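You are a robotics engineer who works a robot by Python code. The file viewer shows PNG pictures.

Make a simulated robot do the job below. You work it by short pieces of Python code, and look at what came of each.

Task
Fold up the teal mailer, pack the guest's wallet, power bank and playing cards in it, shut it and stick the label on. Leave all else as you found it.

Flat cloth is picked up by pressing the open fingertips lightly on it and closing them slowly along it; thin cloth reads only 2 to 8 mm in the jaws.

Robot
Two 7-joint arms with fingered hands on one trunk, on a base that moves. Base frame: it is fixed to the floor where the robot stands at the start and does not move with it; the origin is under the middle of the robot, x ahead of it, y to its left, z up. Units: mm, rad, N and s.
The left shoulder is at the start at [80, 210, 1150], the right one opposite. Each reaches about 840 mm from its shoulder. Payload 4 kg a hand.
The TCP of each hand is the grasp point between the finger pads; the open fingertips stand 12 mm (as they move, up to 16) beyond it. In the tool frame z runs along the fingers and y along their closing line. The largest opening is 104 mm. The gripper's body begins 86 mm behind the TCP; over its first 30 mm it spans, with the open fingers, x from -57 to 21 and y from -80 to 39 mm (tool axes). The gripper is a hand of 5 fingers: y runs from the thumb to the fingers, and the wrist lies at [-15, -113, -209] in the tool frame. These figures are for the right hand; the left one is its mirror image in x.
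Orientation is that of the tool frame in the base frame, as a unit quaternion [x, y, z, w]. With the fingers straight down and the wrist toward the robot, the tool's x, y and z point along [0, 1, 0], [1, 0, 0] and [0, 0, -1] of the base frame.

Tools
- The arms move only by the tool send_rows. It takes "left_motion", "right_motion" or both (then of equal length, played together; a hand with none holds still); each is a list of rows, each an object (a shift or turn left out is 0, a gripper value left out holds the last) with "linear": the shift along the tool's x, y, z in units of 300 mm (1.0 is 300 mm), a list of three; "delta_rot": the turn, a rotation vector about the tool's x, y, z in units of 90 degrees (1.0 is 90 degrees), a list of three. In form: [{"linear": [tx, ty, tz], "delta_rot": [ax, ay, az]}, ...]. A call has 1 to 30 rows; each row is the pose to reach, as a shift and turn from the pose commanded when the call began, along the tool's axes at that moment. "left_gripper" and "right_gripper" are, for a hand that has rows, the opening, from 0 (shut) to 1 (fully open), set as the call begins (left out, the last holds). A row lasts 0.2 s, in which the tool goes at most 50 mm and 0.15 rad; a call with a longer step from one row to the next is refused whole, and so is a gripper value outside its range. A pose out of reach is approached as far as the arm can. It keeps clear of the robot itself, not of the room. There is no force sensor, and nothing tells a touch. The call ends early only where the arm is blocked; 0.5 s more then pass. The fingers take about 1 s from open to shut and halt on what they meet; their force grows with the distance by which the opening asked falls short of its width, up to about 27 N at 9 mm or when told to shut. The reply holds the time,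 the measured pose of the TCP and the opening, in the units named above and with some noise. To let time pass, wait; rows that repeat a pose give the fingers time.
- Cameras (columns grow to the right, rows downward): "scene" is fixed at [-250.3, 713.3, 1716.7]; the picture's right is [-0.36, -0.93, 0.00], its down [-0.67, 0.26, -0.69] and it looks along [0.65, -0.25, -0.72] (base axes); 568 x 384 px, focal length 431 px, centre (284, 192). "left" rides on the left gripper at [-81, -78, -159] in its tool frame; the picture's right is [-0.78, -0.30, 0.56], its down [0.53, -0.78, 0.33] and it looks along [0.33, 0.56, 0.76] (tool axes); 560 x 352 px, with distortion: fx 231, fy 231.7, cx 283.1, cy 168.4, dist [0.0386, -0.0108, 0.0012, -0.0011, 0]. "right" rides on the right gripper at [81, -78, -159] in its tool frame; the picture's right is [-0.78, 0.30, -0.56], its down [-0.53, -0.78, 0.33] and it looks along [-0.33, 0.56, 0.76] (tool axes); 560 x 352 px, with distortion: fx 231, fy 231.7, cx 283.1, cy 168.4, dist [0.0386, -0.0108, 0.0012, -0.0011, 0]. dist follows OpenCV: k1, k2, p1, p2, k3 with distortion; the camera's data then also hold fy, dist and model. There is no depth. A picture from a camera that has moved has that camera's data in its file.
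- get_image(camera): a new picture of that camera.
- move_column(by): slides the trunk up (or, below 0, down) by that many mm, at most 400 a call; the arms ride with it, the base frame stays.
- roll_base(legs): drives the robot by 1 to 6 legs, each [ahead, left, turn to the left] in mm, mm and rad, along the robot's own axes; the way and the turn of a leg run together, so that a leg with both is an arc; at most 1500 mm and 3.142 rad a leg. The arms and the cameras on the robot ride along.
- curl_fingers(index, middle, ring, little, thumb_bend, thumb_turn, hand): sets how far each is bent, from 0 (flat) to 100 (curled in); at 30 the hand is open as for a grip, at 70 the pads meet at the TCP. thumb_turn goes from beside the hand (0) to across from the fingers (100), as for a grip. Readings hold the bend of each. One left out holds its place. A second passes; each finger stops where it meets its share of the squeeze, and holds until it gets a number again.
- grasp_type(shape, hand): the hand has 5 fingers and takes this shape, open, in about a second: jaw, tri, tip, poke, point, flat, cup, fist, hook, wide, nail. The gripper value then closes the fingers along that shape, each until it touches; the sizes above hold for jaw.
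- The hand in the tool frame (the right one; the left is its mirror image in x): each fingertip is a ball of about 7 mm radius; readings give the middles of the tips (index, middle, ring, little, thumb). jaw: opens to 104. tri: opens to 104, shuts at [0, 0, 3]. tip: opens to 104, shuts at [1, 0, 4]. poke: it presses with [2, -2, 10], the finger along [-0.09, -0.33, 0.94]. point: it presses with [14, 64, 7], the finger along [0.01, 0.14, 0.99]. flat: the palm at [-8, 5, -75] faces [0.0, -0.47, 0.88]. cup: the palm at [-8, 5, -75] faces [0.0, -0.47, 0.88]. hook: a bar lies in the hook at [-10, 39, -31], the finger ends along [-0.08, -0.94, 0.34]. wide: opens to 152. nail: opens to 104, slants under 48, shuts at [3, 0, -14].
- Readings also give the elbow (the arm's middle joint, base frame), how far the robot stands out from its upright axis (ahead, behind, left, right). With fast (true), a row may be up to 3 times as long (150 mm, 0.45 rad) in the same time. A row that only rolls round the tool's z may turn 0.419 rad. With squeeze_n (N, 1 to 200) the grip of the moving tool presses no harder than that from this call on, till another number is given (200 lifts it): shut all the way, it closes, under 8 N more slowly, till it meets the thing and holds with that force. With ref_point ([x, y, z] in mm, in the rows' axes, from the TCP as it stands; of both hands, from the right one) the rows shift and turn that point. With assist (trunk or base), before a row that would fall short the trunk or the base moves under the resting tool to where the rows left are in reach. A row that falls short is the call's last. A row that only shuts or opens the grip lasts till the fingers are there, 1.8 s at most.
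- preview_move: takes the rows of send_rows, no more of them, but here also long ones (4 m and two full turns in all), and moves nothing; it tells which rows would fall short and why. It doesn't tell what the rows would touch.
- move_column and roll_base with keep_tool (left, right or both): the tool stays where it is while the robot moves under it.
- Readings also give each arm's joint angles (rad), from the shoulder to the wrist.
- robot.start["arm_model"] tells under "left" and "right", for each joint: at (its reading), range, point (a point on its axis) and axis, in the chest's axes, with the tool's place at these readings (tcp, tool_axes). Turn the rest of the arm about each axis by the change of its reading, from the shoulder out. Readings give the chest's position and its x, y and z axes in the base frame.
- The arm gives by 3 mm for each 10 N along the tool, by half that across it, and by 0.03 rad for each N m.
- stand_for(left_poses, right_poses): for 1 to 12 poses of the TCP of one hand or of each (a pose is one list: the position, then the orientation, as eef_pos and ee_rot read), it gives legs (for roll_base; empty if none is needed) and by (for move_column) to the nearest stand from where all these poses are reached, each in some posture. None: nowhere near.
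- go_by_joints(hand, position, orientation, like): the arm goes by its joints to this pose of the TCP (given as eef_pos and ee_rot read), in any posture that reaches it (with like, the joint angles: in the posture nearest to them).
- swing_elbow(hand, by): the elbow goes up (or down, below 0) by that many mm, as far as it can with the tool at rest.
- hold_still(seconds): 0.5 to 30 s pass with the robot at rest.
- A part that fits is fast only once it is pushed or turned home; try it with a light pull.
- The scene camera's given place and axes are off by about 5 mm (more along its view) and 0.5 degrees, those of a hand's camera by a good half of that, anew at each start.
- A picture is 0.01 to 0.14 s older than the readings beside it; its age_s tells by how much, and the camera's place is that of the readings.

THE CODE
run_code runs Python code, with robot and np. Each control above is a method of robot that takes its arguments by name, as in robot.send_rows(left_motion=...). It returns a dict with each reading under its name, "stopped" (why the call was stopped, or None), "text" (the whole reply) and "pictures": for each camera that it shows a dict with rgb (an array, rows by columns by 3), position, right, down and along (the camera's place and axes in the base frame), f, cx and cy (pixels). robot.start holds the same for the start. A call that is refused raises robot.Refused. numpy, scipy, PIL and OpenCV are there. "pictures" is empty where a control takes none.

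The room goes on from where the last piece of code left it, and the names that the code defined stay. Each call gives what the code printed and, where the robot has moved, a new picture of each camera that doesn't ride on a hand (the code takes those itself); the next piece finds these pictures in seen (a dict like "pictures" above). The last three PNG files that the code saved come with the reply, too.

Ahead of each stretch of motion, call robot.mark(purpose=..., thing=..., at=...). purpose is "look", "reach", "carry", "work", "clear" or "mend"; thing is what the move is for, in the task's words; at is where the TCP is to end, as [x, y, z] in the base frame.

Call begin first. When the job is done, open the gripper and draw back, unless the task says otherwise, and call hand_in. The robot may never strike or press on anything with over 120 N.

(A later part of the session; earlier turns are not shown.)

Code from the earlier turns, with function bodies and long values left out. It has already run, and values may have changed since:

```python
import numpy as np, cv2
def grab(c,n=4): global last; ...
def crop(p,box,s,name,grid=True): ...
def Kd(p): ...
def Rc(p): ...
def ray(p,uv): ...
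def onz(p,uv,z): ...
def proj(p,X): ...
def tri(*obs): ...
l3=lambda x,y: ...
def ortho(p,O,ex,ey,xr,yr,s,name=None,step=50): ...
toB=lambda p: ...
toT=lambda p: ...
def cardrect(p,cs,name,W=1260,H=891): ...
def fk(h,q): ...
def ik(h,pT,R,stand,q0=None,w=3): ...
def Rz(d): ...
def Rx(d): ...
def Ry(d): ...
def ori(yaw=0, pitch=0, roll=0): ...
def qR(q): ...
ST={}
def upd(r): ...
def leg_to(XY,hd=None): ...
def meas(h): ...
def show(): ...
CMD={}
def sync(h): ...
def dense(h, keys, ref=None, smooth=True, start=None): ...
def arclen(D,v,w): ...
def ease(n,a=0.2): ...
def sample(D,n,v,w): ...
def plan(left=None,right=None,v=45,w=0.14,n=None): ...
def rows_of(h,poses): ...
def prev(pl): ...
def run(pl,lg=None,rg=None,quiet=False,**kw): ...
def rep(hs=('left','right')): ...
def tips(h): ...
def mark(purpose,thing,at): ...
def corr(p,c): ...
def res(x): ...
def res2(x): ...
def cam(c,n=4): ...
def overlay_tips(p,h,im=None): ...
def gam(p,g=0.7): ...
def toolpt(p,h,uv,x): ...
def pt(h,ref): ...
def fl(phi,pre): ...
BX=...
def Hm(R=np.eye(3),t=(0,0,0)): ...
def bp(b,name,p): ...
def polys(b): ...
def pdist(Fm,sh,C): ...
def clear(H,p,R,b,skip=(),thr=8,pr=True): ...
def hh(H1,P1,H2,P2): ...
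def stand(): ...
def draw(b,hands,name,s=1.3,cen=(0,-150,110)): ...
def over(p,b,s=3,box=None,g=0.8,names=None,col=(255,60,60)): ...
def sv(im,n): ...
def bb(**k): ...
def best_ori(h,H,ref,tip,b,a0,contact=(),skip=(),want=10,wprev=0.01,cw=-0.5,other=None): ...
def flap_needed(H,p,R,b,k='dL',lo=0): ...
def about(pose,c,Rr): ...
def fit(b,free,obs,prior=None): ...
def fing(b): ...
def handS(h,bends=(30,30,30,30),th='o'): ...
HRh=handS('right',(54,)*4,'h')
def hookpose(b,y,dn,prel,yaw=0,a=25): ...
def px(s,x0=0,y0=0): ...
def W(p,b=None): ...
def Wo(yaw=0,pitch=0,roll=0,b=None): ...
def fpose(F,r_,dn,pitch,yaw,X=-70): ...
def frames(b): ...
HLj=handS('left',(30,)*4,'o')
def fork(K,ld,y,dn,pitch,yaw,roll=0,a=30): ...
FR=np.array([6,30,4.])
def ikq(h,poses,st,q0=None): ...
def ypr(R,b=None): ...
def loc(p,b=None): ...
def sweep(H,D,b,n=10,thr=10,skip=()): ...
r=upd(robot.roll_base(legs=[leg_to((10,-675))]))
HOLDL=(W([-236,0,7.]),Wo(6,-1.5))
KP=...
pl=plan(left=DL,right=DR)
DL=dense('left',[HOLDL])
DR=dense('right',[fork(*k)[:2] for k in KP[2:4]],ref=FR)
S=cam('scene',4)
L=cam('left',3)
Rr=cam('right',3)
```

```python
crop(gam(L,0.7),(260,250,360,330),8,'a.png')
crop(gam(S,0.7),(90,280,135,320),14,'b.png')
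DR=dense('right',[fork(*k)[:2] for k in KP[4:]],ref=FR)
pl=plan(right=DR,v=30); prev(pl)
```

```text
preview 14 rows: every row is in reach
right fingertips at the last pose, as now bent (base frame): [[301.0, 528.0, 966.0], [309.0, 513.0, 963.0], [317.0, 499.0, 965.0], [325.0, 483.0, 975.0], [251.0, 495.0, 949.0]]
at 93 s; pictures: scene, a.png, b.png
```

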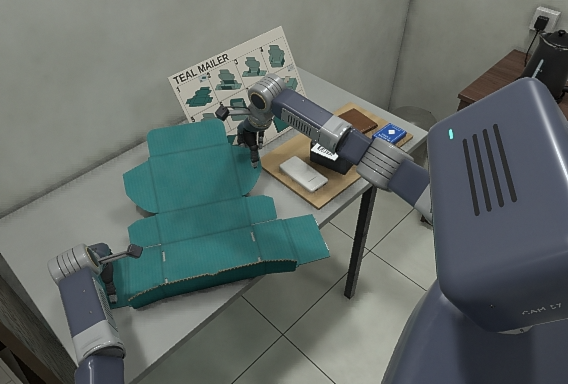

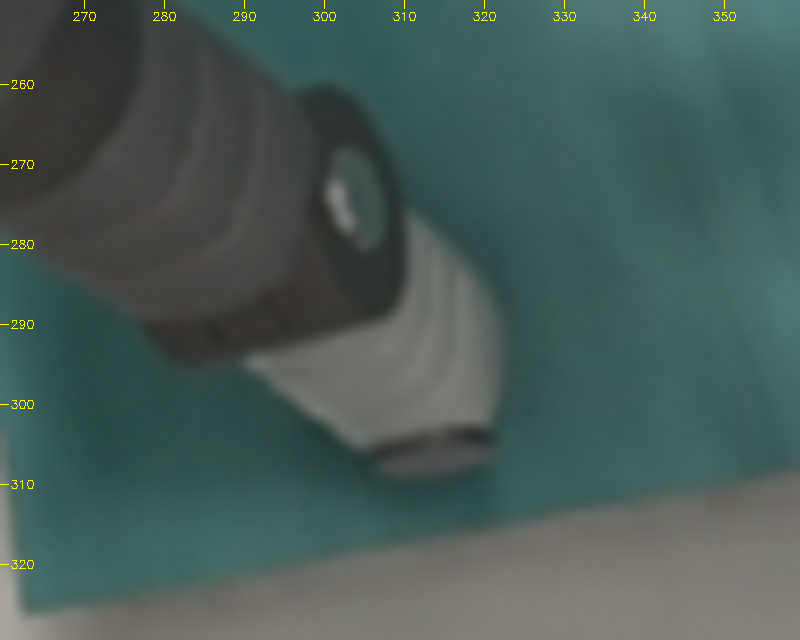

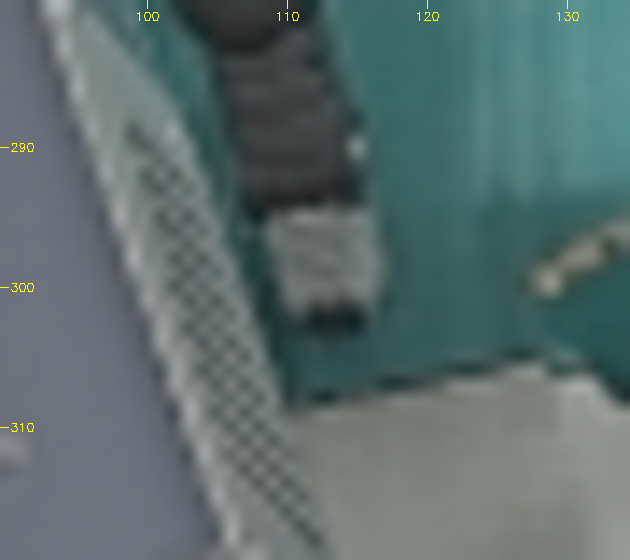

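```python
DR=dense('right',[fork(*k)[:2] for k in KP[4:7]],ref=FR)
mark('work','teal mailer',DR[0][-1])
run(plan(right=DR,v=32))
S=cam('scene',4); L=cam('left',3); Rr=cam('right',3)
b=bb(K=112,lid=7)
sv(over(S,b,4,(60,100,360,384)),'a.png')
sv(over(L,b,2),'b.png')
sv(over(Rr,b,2),'c.png')
```

```text
>> ["right joints allow a turn about the tool's z of: [0.524, -4.014]"]
right at [ 148.9 -192.2  173.1] err [-0.8  1.3 -1.9] rot err deg [ 0. -0. -0.] w 47.1 elb [ 385.5 -441.6  160.6] q [0.74, 0.87, -1.1, 2.13, 0.41, -1.68, 0.9]
at 95 s; pictures: scene, a.png, b.png, c.png
```

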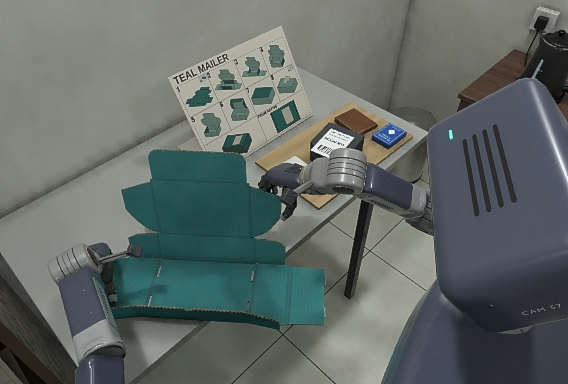

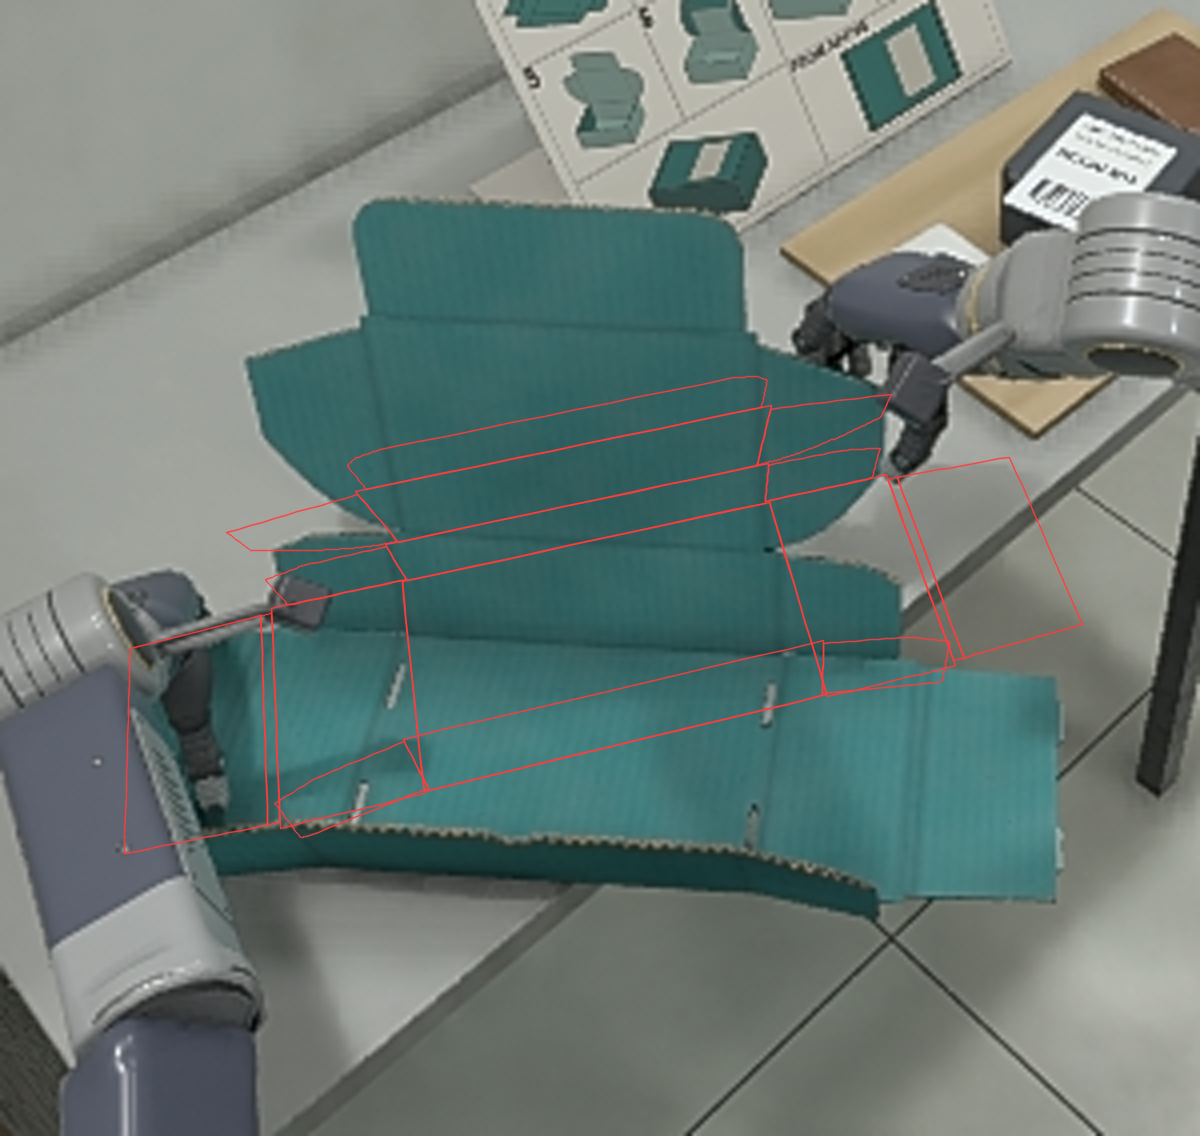

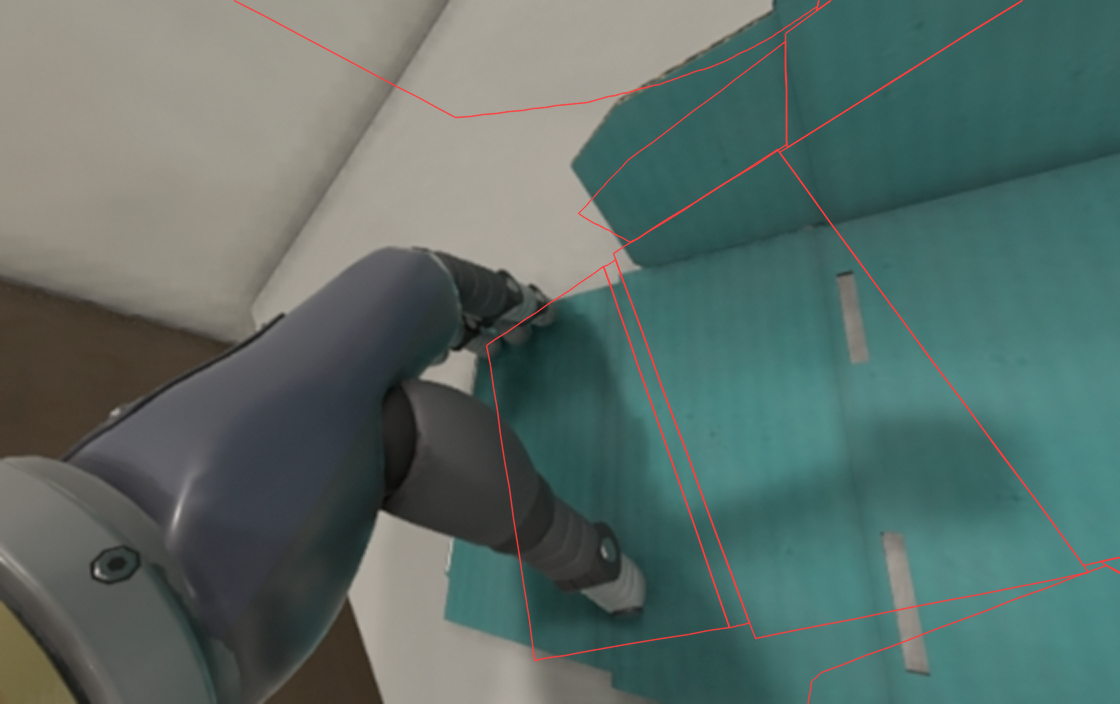

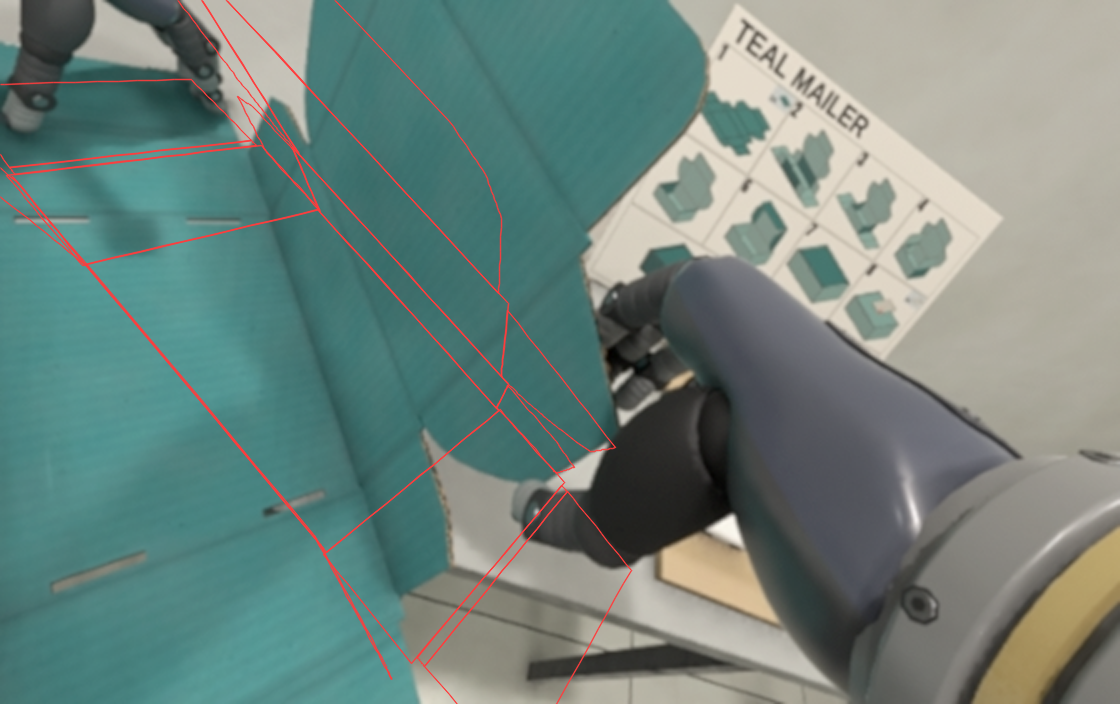

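```python
s4=px(4,60,100); l2=px(2)
obs=[(S,'iR',(70.5,77),s4(1055,901)),(S,'iR',(-70.5,77),s4(1056,678)),
(S,'lid',(-107.5,149),s4(362,317)),(S,'lid',(107.5,149),s4(755,333)),(S,'dL',(-70,117),s4(246,360)),(S,'dL',(-70,63),s4(262,436)),
(S,'K',(107.5,79),s4(770,550)),
(L,'iL',(-70.5,77),l2(445,619)),(L,'floor',(-112,41),l2(852,317)),(L,'floor',(-112,-41),l2(905,600)),(L,'eKL',(-72,62),l2(571,166)),
(Rr,'floor',(112,-41),l2(100,571)),(Rr,'floor',(112,41),l2(295,504)),(Rr,'floor',(-112,-41),l2(52,219)),(Rr,'floor',(-112,41),l2(213,221)),(Rr,'lid',(107.5,149),l2(591,240)),(Rr,'K',(107.5,79),l2(422,428)),(Rr,'dR',(70,117),l2(616,442))]
b=fit(bb(x=-20,y=-160,yaw=-48,K=85,lid=5),['x','y','yaw','K','lid','dR'],obs)
sv(over(S,b,4,(60,100,360,384)),'a.png')
sv(over(L,b,2),'b.png')
sv(over(Rr,b,2),'c.png')
show(); print(loc(tips('left'),b),loc(tips('right'),b))
```

```text
{'x': -42.1, 'y': -141.8, 'yaw': -49.1, 'K': 75.5, 'lid': 0.7, 'dR': 2.3} rms 1.44
base [  16.  -681.3] 0.42 chest z 359.8
left [-175.8   25.3   12.9] w 98.2 elb [-326.8 -362.8  226.5] q [0.412, 1.148, -1.152, 0.735, 1.119, -0.885, -0.229]
right [ 148.9 -192.2  173.1] w 47.1 elb [ 385.5 -441.6  160.6] q [0.735, 0.867, -1.105, 2.126, 0.41, -1.679, 0.895]
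[[-233.    63.9    9.7]
 [-249.8   57.3    8.8]
 [-264.    50.6   11.7]
 [-277.2   42.    32.7]
 [-188.7  -45.9   12.1]] [[138.  128.2 175.1]
 [150.3 141.  173.2]
 [161.3 152.5 174.3]
 [173.3 164.8 184.9]
 [184.2  90.1 164.8]]
at 95 s; pictures: a.png, b.png, c.png
```

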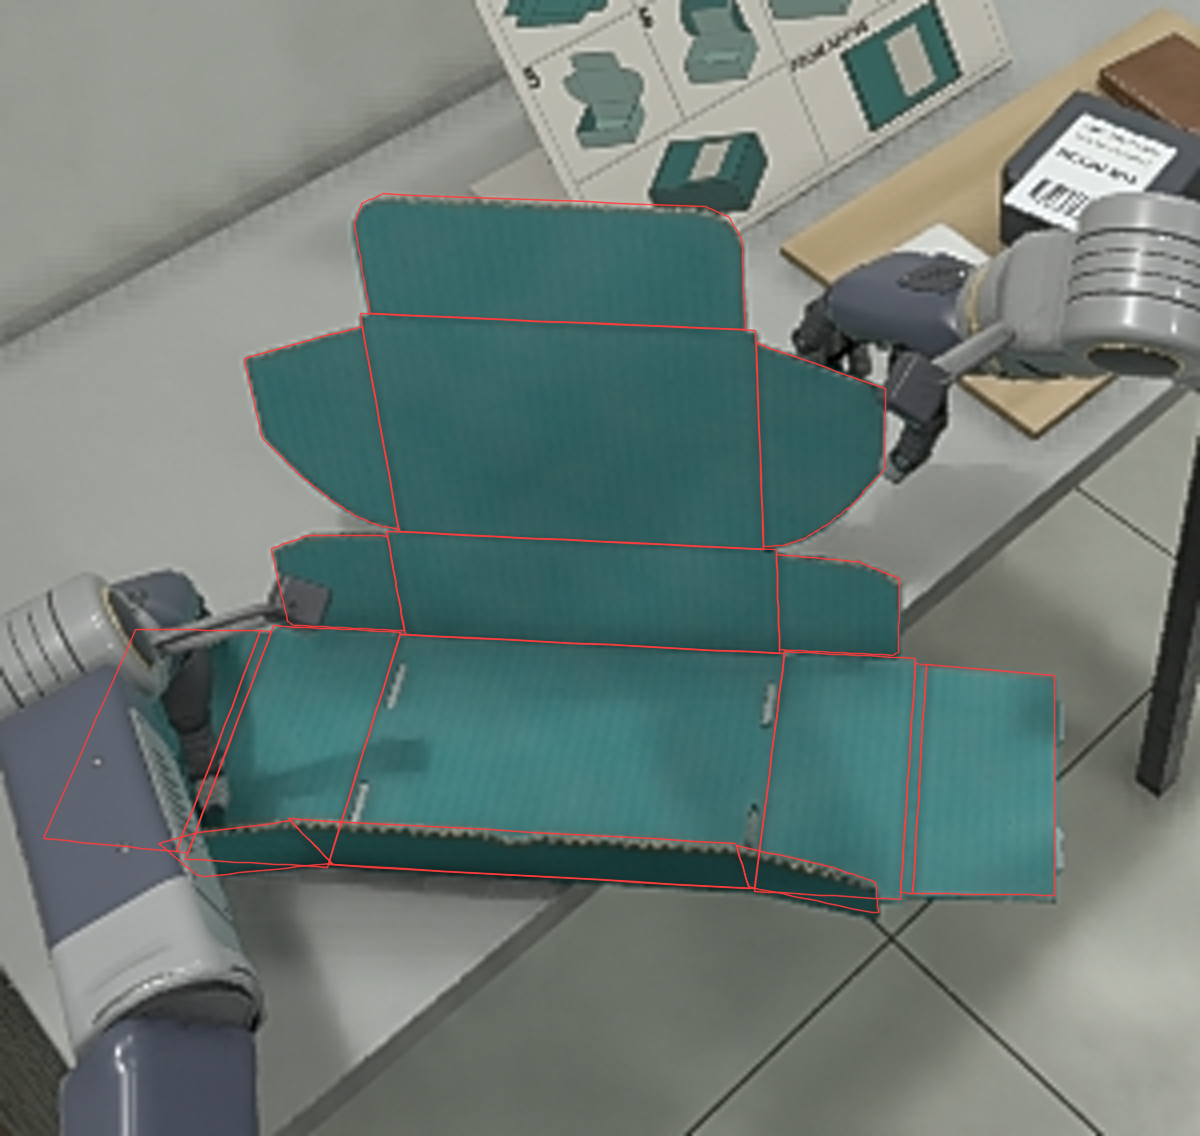

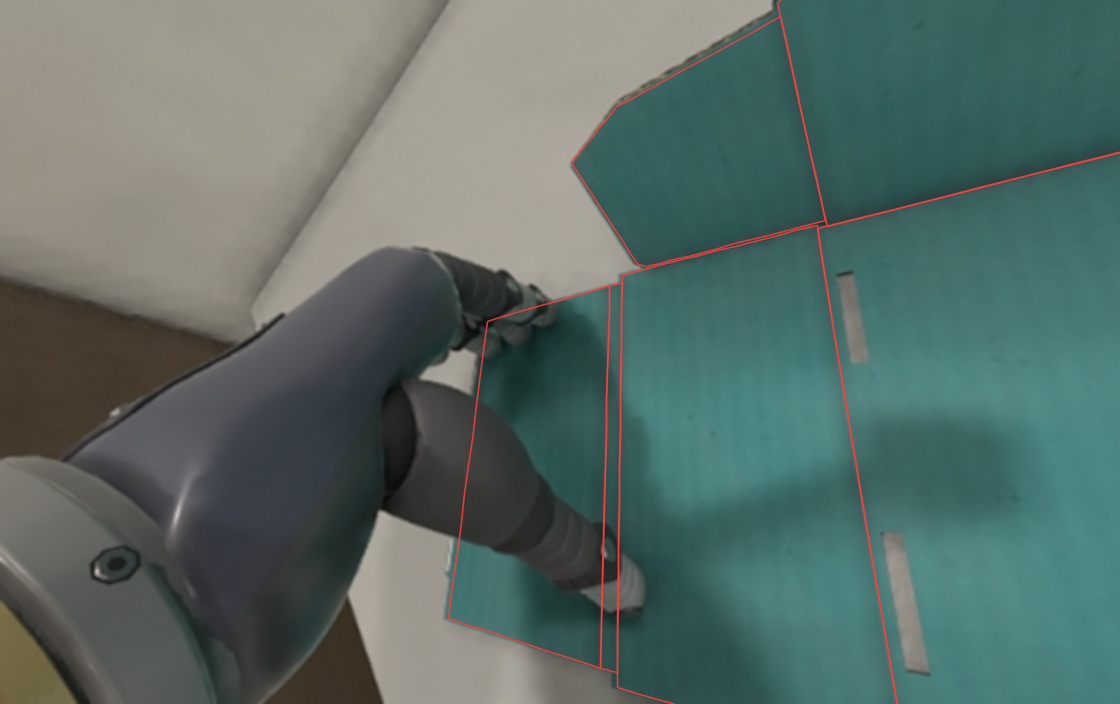

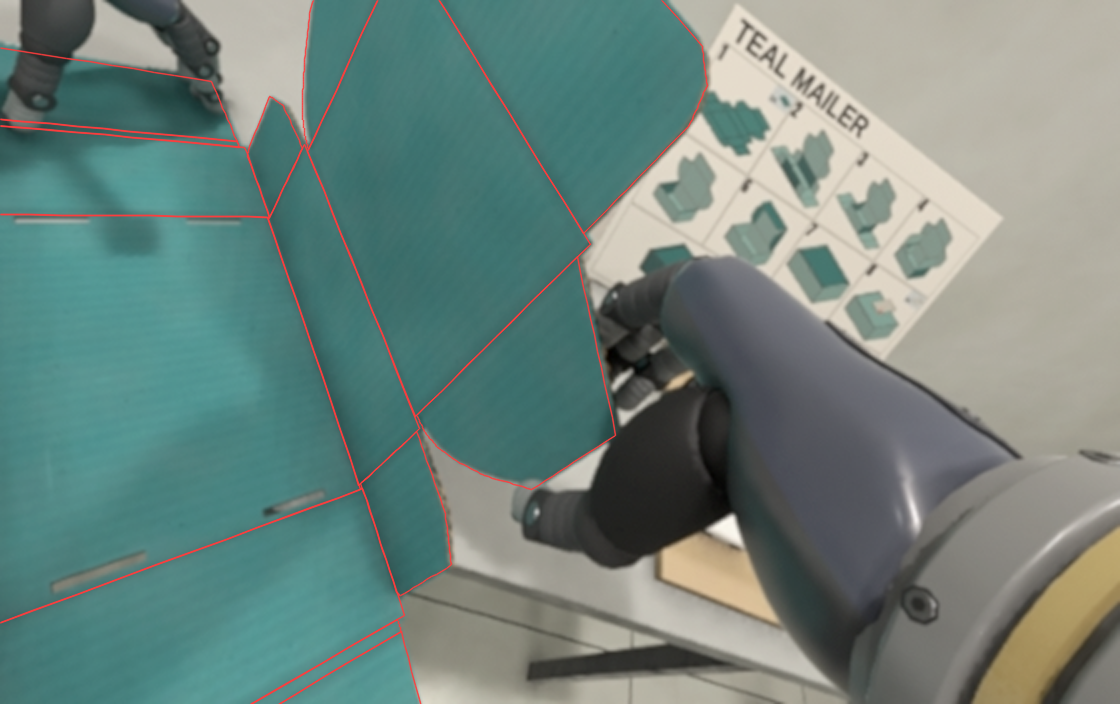

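```python
BX.update({k:b[k] for k in('x','y','yaw')}); BX['K']=75.5
print(ypr(meas('right')[1],BX),ypr(meas('left')[1],BX))
for yw,x in ((6,-236),(12,-238),(16,-240)):
    H=(W([x,0,6.]),Wo(yw,2))
    print(yw,[clear(HLj,*H,bb(K=K,lid=6),thr=30,skip=('iL','sL','oL')) for K in (100,120,138)])
    ikq('left',[('hold',H)],stand(),ST['left_joint angles'])
KQ=[(46,0,108,-12,0,40,8),(76,2,106,-10,6,42,8),(112,7,108,-9,10,46,8),(138,8,108,-9,14,52,10)]
for k in KQ:
    t,R,b_=fork(*k,a=26); print(k,t,clear(HRh,t-R@FR,R,b_,thr=10))
ikq('right',[(k[0],(fork(*k,a=26)[0]-fork(*k,a=26)[1]@FR,fork(*k)[1])) for k in KQ],stand(),ST['right_joint angles'])
print(ST['stands out'])
```

```text
[45.2 10.   8. ] [25.  -0.3  0.2]
6 ['table:-7(thumb3) shelf:26(wrist)', 'lid:24(camera) tuck:27(camera) dL:18(camera) table:-7(thumb3) shelf:26(wrist)', 'lid:25(camera) tuck:29(camera) dL:19(camera) table:-7(thumb3) shelf:26(wrist)']
   hold err 0 [0.26, 1.16, -0.54, 0.35, 1.07, -1.04, -1.02] elb [-275. -342.  225.] wr [-290.  -42.  211.] d 584
12 ['table:-7(thumb3)', 'lid:13(camera) tuck:17(camera) dL:7(camera) table:-7(thumb3)', 'lid:26(camera) tuck:30(camera) dL:21(camera) table:-7(thumb3)']
   hold err 0 [0.3, 1.12, -0.63, 0.46, 1.05, -1.0, -0.84] elb [-284. -350.  215.] wr [-283.  -49.  211.] d 575
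16 ['table:-7(thumb3)', 'lid:6(camera) tuck:11(camera) dL:-1(camera) table:-7(thumb3)', 'lid:29(camera) dL:24(camera) table:-7(thumb3)']
   hold err 0 [0.31, 1.1, -0.67, 0.51, 1.02, -0.97, -0.73] elb [-288. -354.  211.] wr [-278.  -53.  211.] d 571
(46, 0, 108, -12, 0, 40, 8) [ 207.8 -101.9  127.7] dR:-8(index2)
(76, 2, 106, -10, 6, 42, 8) [ 141.7 -159.3  179.8] dR:-3(index2)
(112, 7, 108, -9, 10, 46, 8) [  47.2 -241.1  173.6] dR:-1(index3)
(138, 8, 108, -9, 14, 52, 10) [  -5.1 -286.4  122.2] dR:-1(index3)
   46 err 0 [0.91, 1.32, -1.45, 1.78, 0.86, -1.28, 1.07] elb [ 466. -437.  282.] wr [ 235. -252.  336.] d 348
   76 err 0 [0.82, 1.49, -1.47, 2.06, 0.84, -1.42, 1.42] elb [ 456. -409.  333.] wr [ 169. -329.  372.] d 275
   112 err 0 [0.45, 1.61, -1.62, 2.24, 0.75, -1.64, 1.9] elb [ 372. -337.  372.] wr [  84. -422.  354.] d 225
   138 err 0 [0.24, 1.34, -1.83, 2.25, 0.35, -1.77, 2.02] elb [ 312. -318.  296.] wr [  55. -474.  288.] d 221
[786.0, 270.0, 407.0, 445.0]
at 95 s; pictures: none, as the robot has not moved
```

```python
_run=run
def run(pl,lg=None,rg=None,quiet=False,**kw):
    n=len(next(iter(pl.values()))); k=int(np.ceil(n/30)); cuts=np.linspace(0,n,k+1).round().astype(int)
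    for a,b in zip(cuts[:-1],cuts[1:]):
        args={h+'_motion':rows_of(h,ps[a:b]) for h,ps in pl.items()}
        if a==0:
            if lg is not None: args['left_gripper']=lg
            if rg is not None: args['right_gripper']=rg
        r=upd(robot.send_rows(**args,**kw))
        for h,ps in pl.items(): CMD[h]=ps[b-1]
        extra=[l for l in r['text'].split('\n') if l.split(':')[0] not in robot.start and 'joints allow' not in l]
        if extra: print('  >>',extra)
        if r['stopped']:
            print('STOPPED',r['stopped'])
            for h in pl: sync(h)
            break
    if not quiet: rep(pl.keys())
    return r
HOLDL=(W([-233,-2,6.]),Wo(8,2.0))
DR=dense('right',[fork(*KQ[0],a=26)[:2]],ref=FR)
DL=dense('left',[(CMD['left'][0]+[0,0,15],ori(-26,0)),(W([-231,-2,23.]),Wo(11,1.5)),(W([-233,-2,17.]),HOLDL[1]),HOLDL])
p1=plan(right=DR,v=35); p2=plan(left=DL,v=14,w=0.09); prev(p1); prev(p2)
```

```text
preview 3 rows: every row is in reach
right fingertips at the last pose, as now bent (base frame): [[451.0, 489.0, 969.0], [456.0, 473.0, 966.0], [461.0, 458.0, 968.0], [468.0, 441.0, 978.0], [394.0, 468.0, 969.0]]
preview 6 rows: every row is in reach
left fingertips at the last pose, as now bent (base frame): [[463.0, 889.0, 847.0], [469.0, 905.0, 846.0], [475.0, 921.0, 850.0], [476.0, 937.0, 870.0], [352.0, 929.0, 845.0]]
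at 95 s; pictures: scene
```

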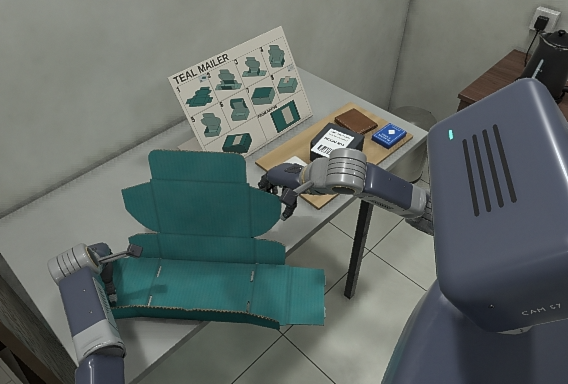

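```python
mark('mend','teal mailer',HOLDL[0])
run(p1,quiet=True); run(p2)
print(loc(tips('left')),loc(tips('right')))
S=cam('scene',4); L=cam('left',3); Rr=cam('right',3)
b=bb(K=48,lid=0)
sv(over(S,b,4,(60,100,360,384)),'a.png')
sv(over(L,b,2),'b.png')
sv(over(Rr,b,2),'c.png')
```

```text
left at [-194.3   34.3   12.3] err [1.9 1.4 6.3] rot err deg [ 0.1 -0.1  0.2] w 99.3 elb [-308.6 -350.8  236.9] q [0.35, 1.19, -0.98, 0.46, 1.4, -0.97, -0.88]
[[-235.1   59.1   11.6]
 [-251.5   56.6   10.1]
 [-268.6   55.3   13.6]
 [-283.7   49.9   34.4]
 [-224.1  -60.2    8.6]] [[133.2 213.8 127.8]
 [146.6 225.4 125.8]
 [158.3 236.2 126.8]
 [169.9 249.  137.2]
 [177.2 171.8 127.9]]
at 98 s; pictures: scene, a.png, b.png, c.png
```

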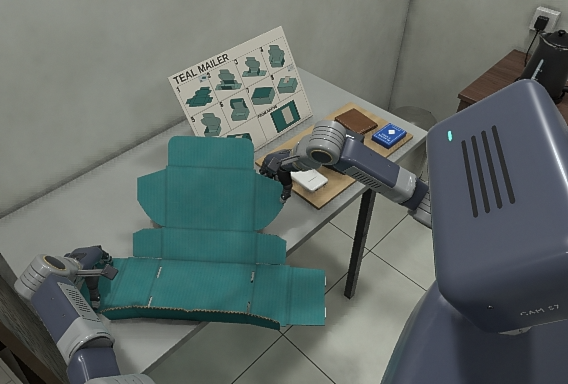

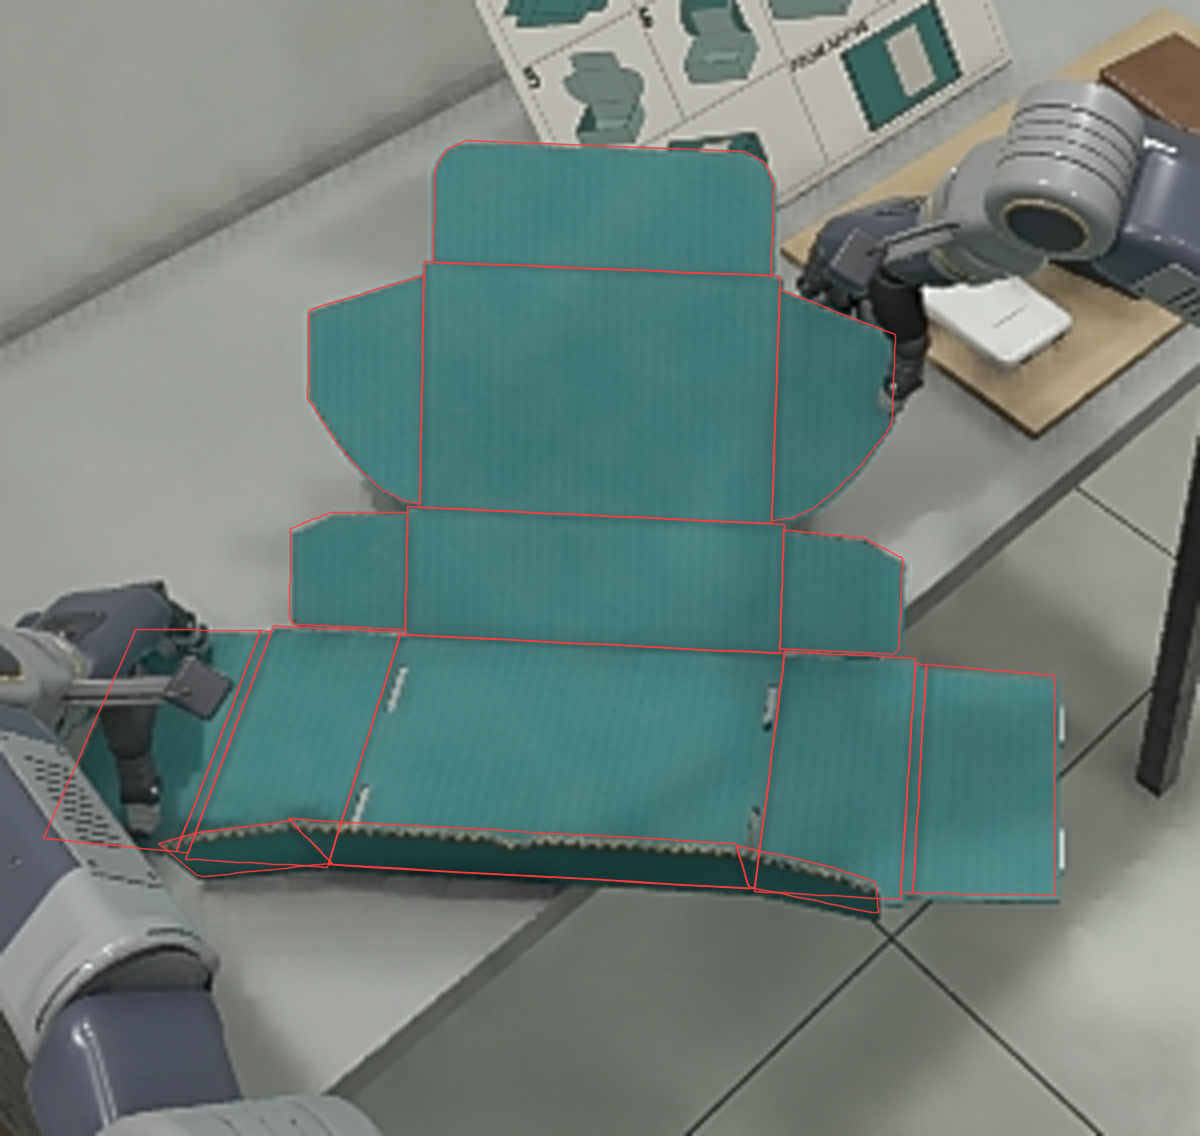

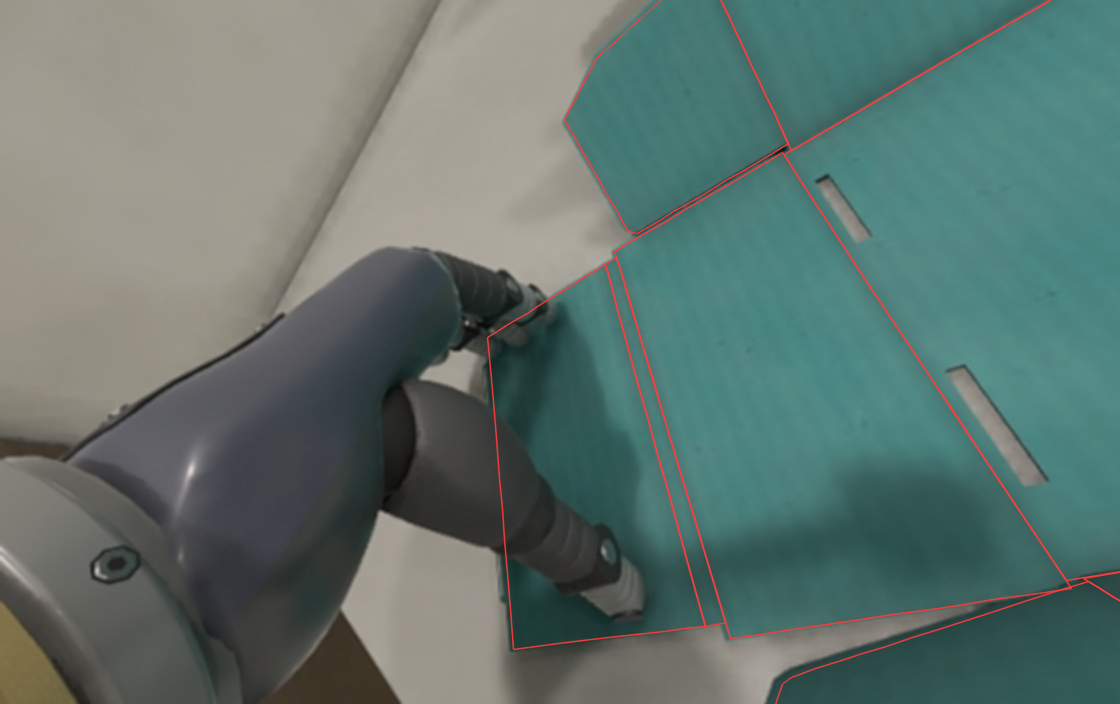

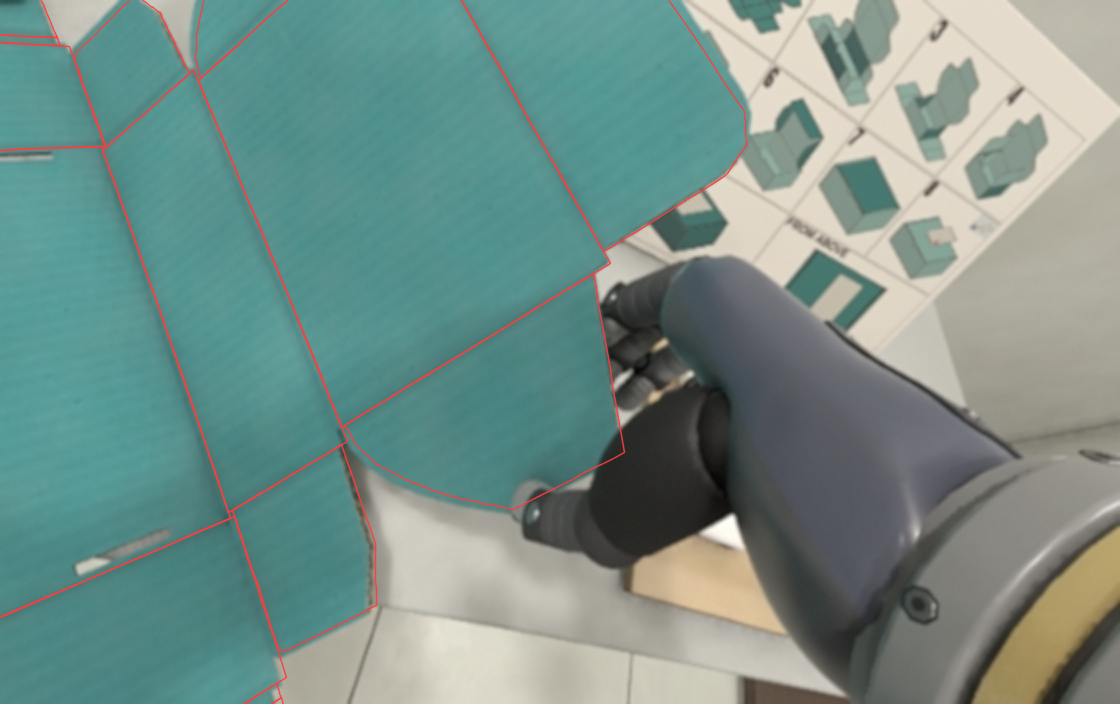

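```python
DR=dense('right',[fork(*k,a=26)[:2] for k in KQ[1:3]],ref=FR)
pl=plan(right=DR,v=32); prev(pl)
mark('work','teal mailer',DR[0][-1])
run(pl)
S=cam('scene',4); L=cam('left',3); Rr=cam('right',3)
b=bb(K=112,lid=5)
sv(over(S,b,4,(60,100,360,384)),'a.png')
sv(over(L,b,2),'b.png')
sv(over(Rr,b,2),'c.png')
```

```text
preview 9 rows: every row is in reach
right fingertips at the last pose, as now bent (base frame): [[259.0, 579.0, 1014.0], [265.0, 563.0, 1012.0], [271.0, 548.0, 1014.0], [277.0, 531.0, 1024.0], [204.0, 553.0, 1004.0]]
right at [  51.  -270.1  169.7] err [-0.3  1.5 -1.8] rot err deg [ 0.1  0.2 -0. ] w 46.6 elb [ 321.1 -383.   172.7] q [0.36, 0.92, -1.24, 2.25, 0.24, -1.98, 1.28]
at 106 s; pictures: scene, a.png, b.png, c.png
```

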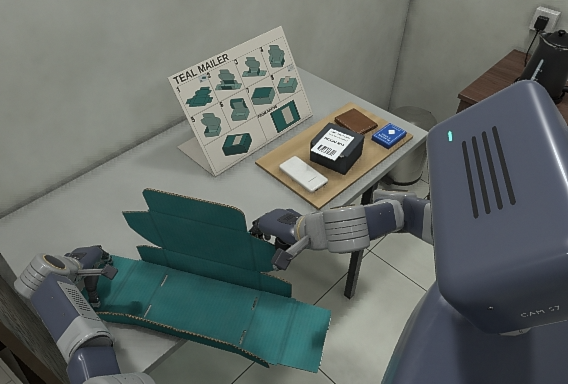

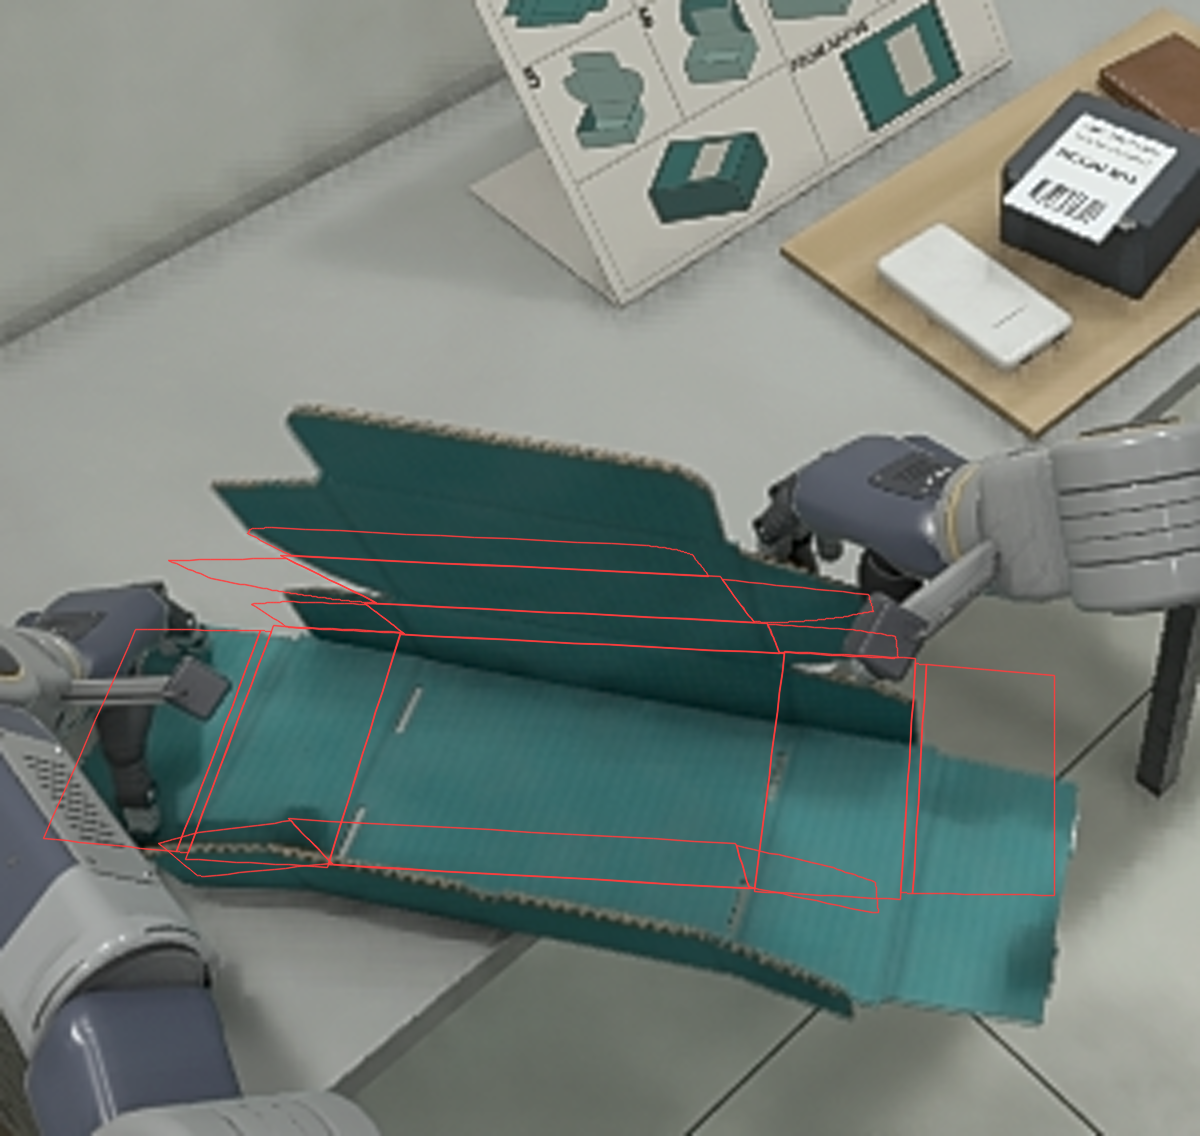

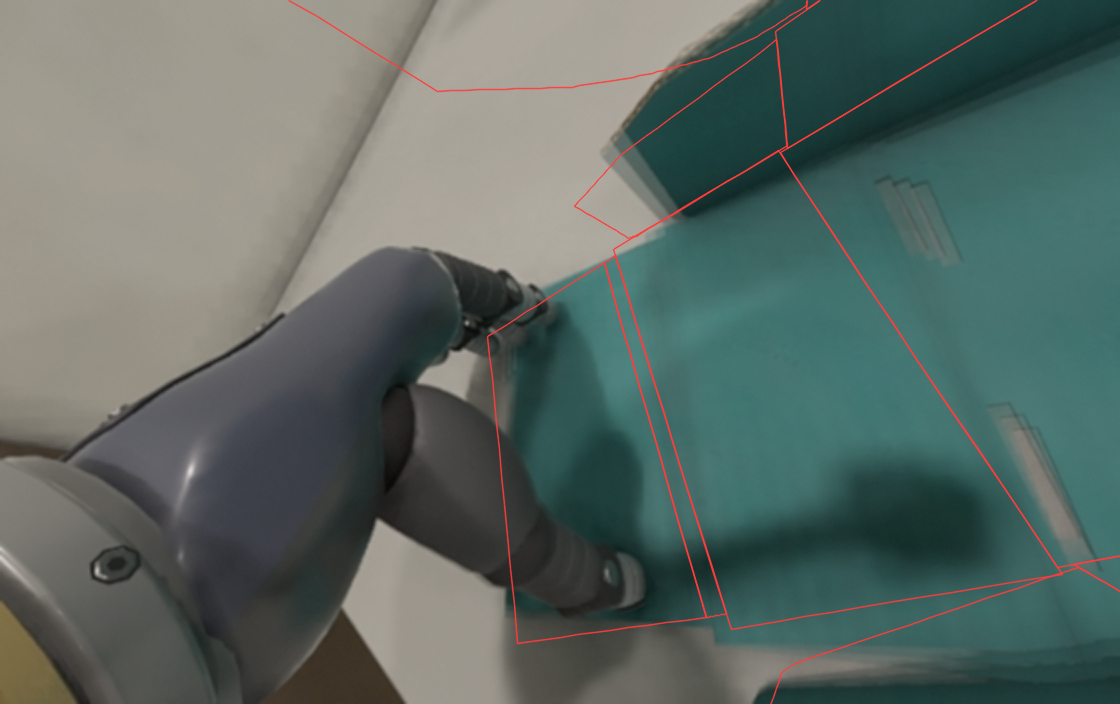

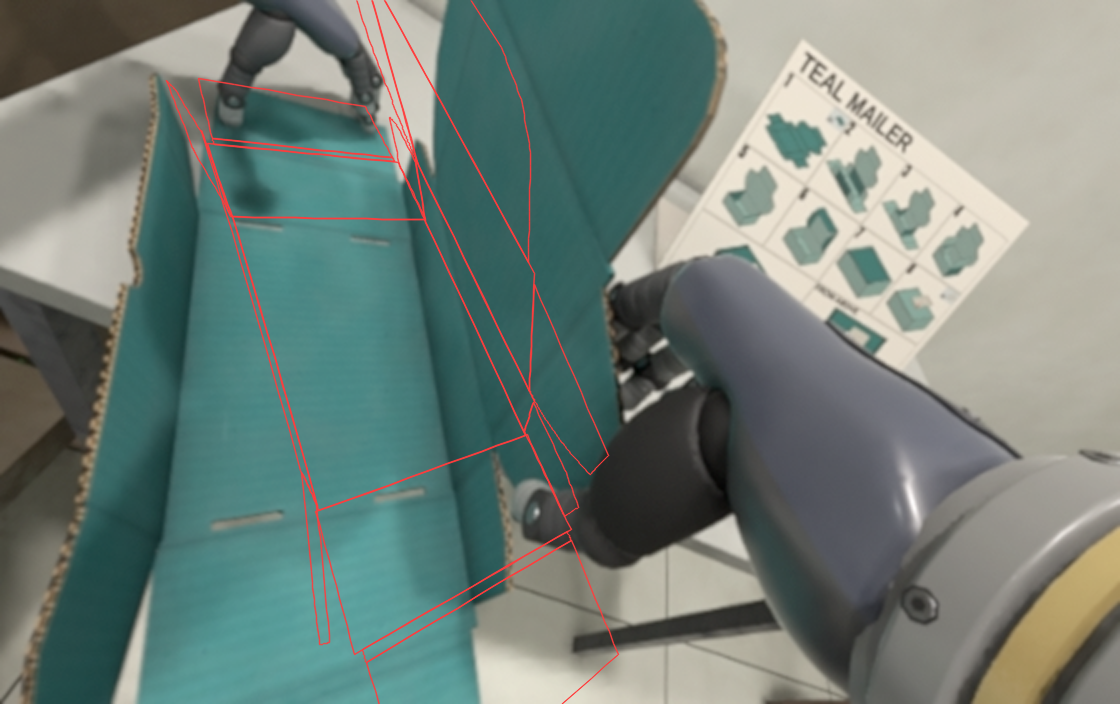

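```python
S=cam('scene',1); L=cam('left',1); Rr=cam('right',1)
rep(); print(loc(tips('left')),ST['left_bend'],ST['t'])
sv(over(S,b,4,(60,100,360,384),names=['x']),'a.png')
sv(over(L,b,2,names=['x']),'b.png')
sv(over(Rr,b,2,names=['x']),'c.png')
```

```text
left at [-194.6   34.5   12.4] err [1.6 1.6 6.4] rot err deg [ 0.   0.2 -0.1] w 96.5 elb [-307.4 -347.6  237.9] q [0.34, 1.19, -0.98, 0.45, 1.4, -0.97, -0.88]
right at [  51.  -270.1  169.7] err [-0.3  1.5 -1.8] rot err deg [ 0.1  0.2 -0. ] w 46.6 elb [ 321.1 -383.   172.7] q [0.36, 0.92, -1.24, 2.25, 0.24, -1.98, 1.28]
[[-235.1   59.    11.4]
 [-252.8   57.2   10.7]
 [-268.6   55.3   13.5]
 [-283.6   50.1   34.4]
 [-225.3  -58.6    8.2]] [30.0, 30.0, 30.0, 31.0, 34.0, 98.0] 100.9
at 110 s; pictures: a.png, b.png, c.png
```

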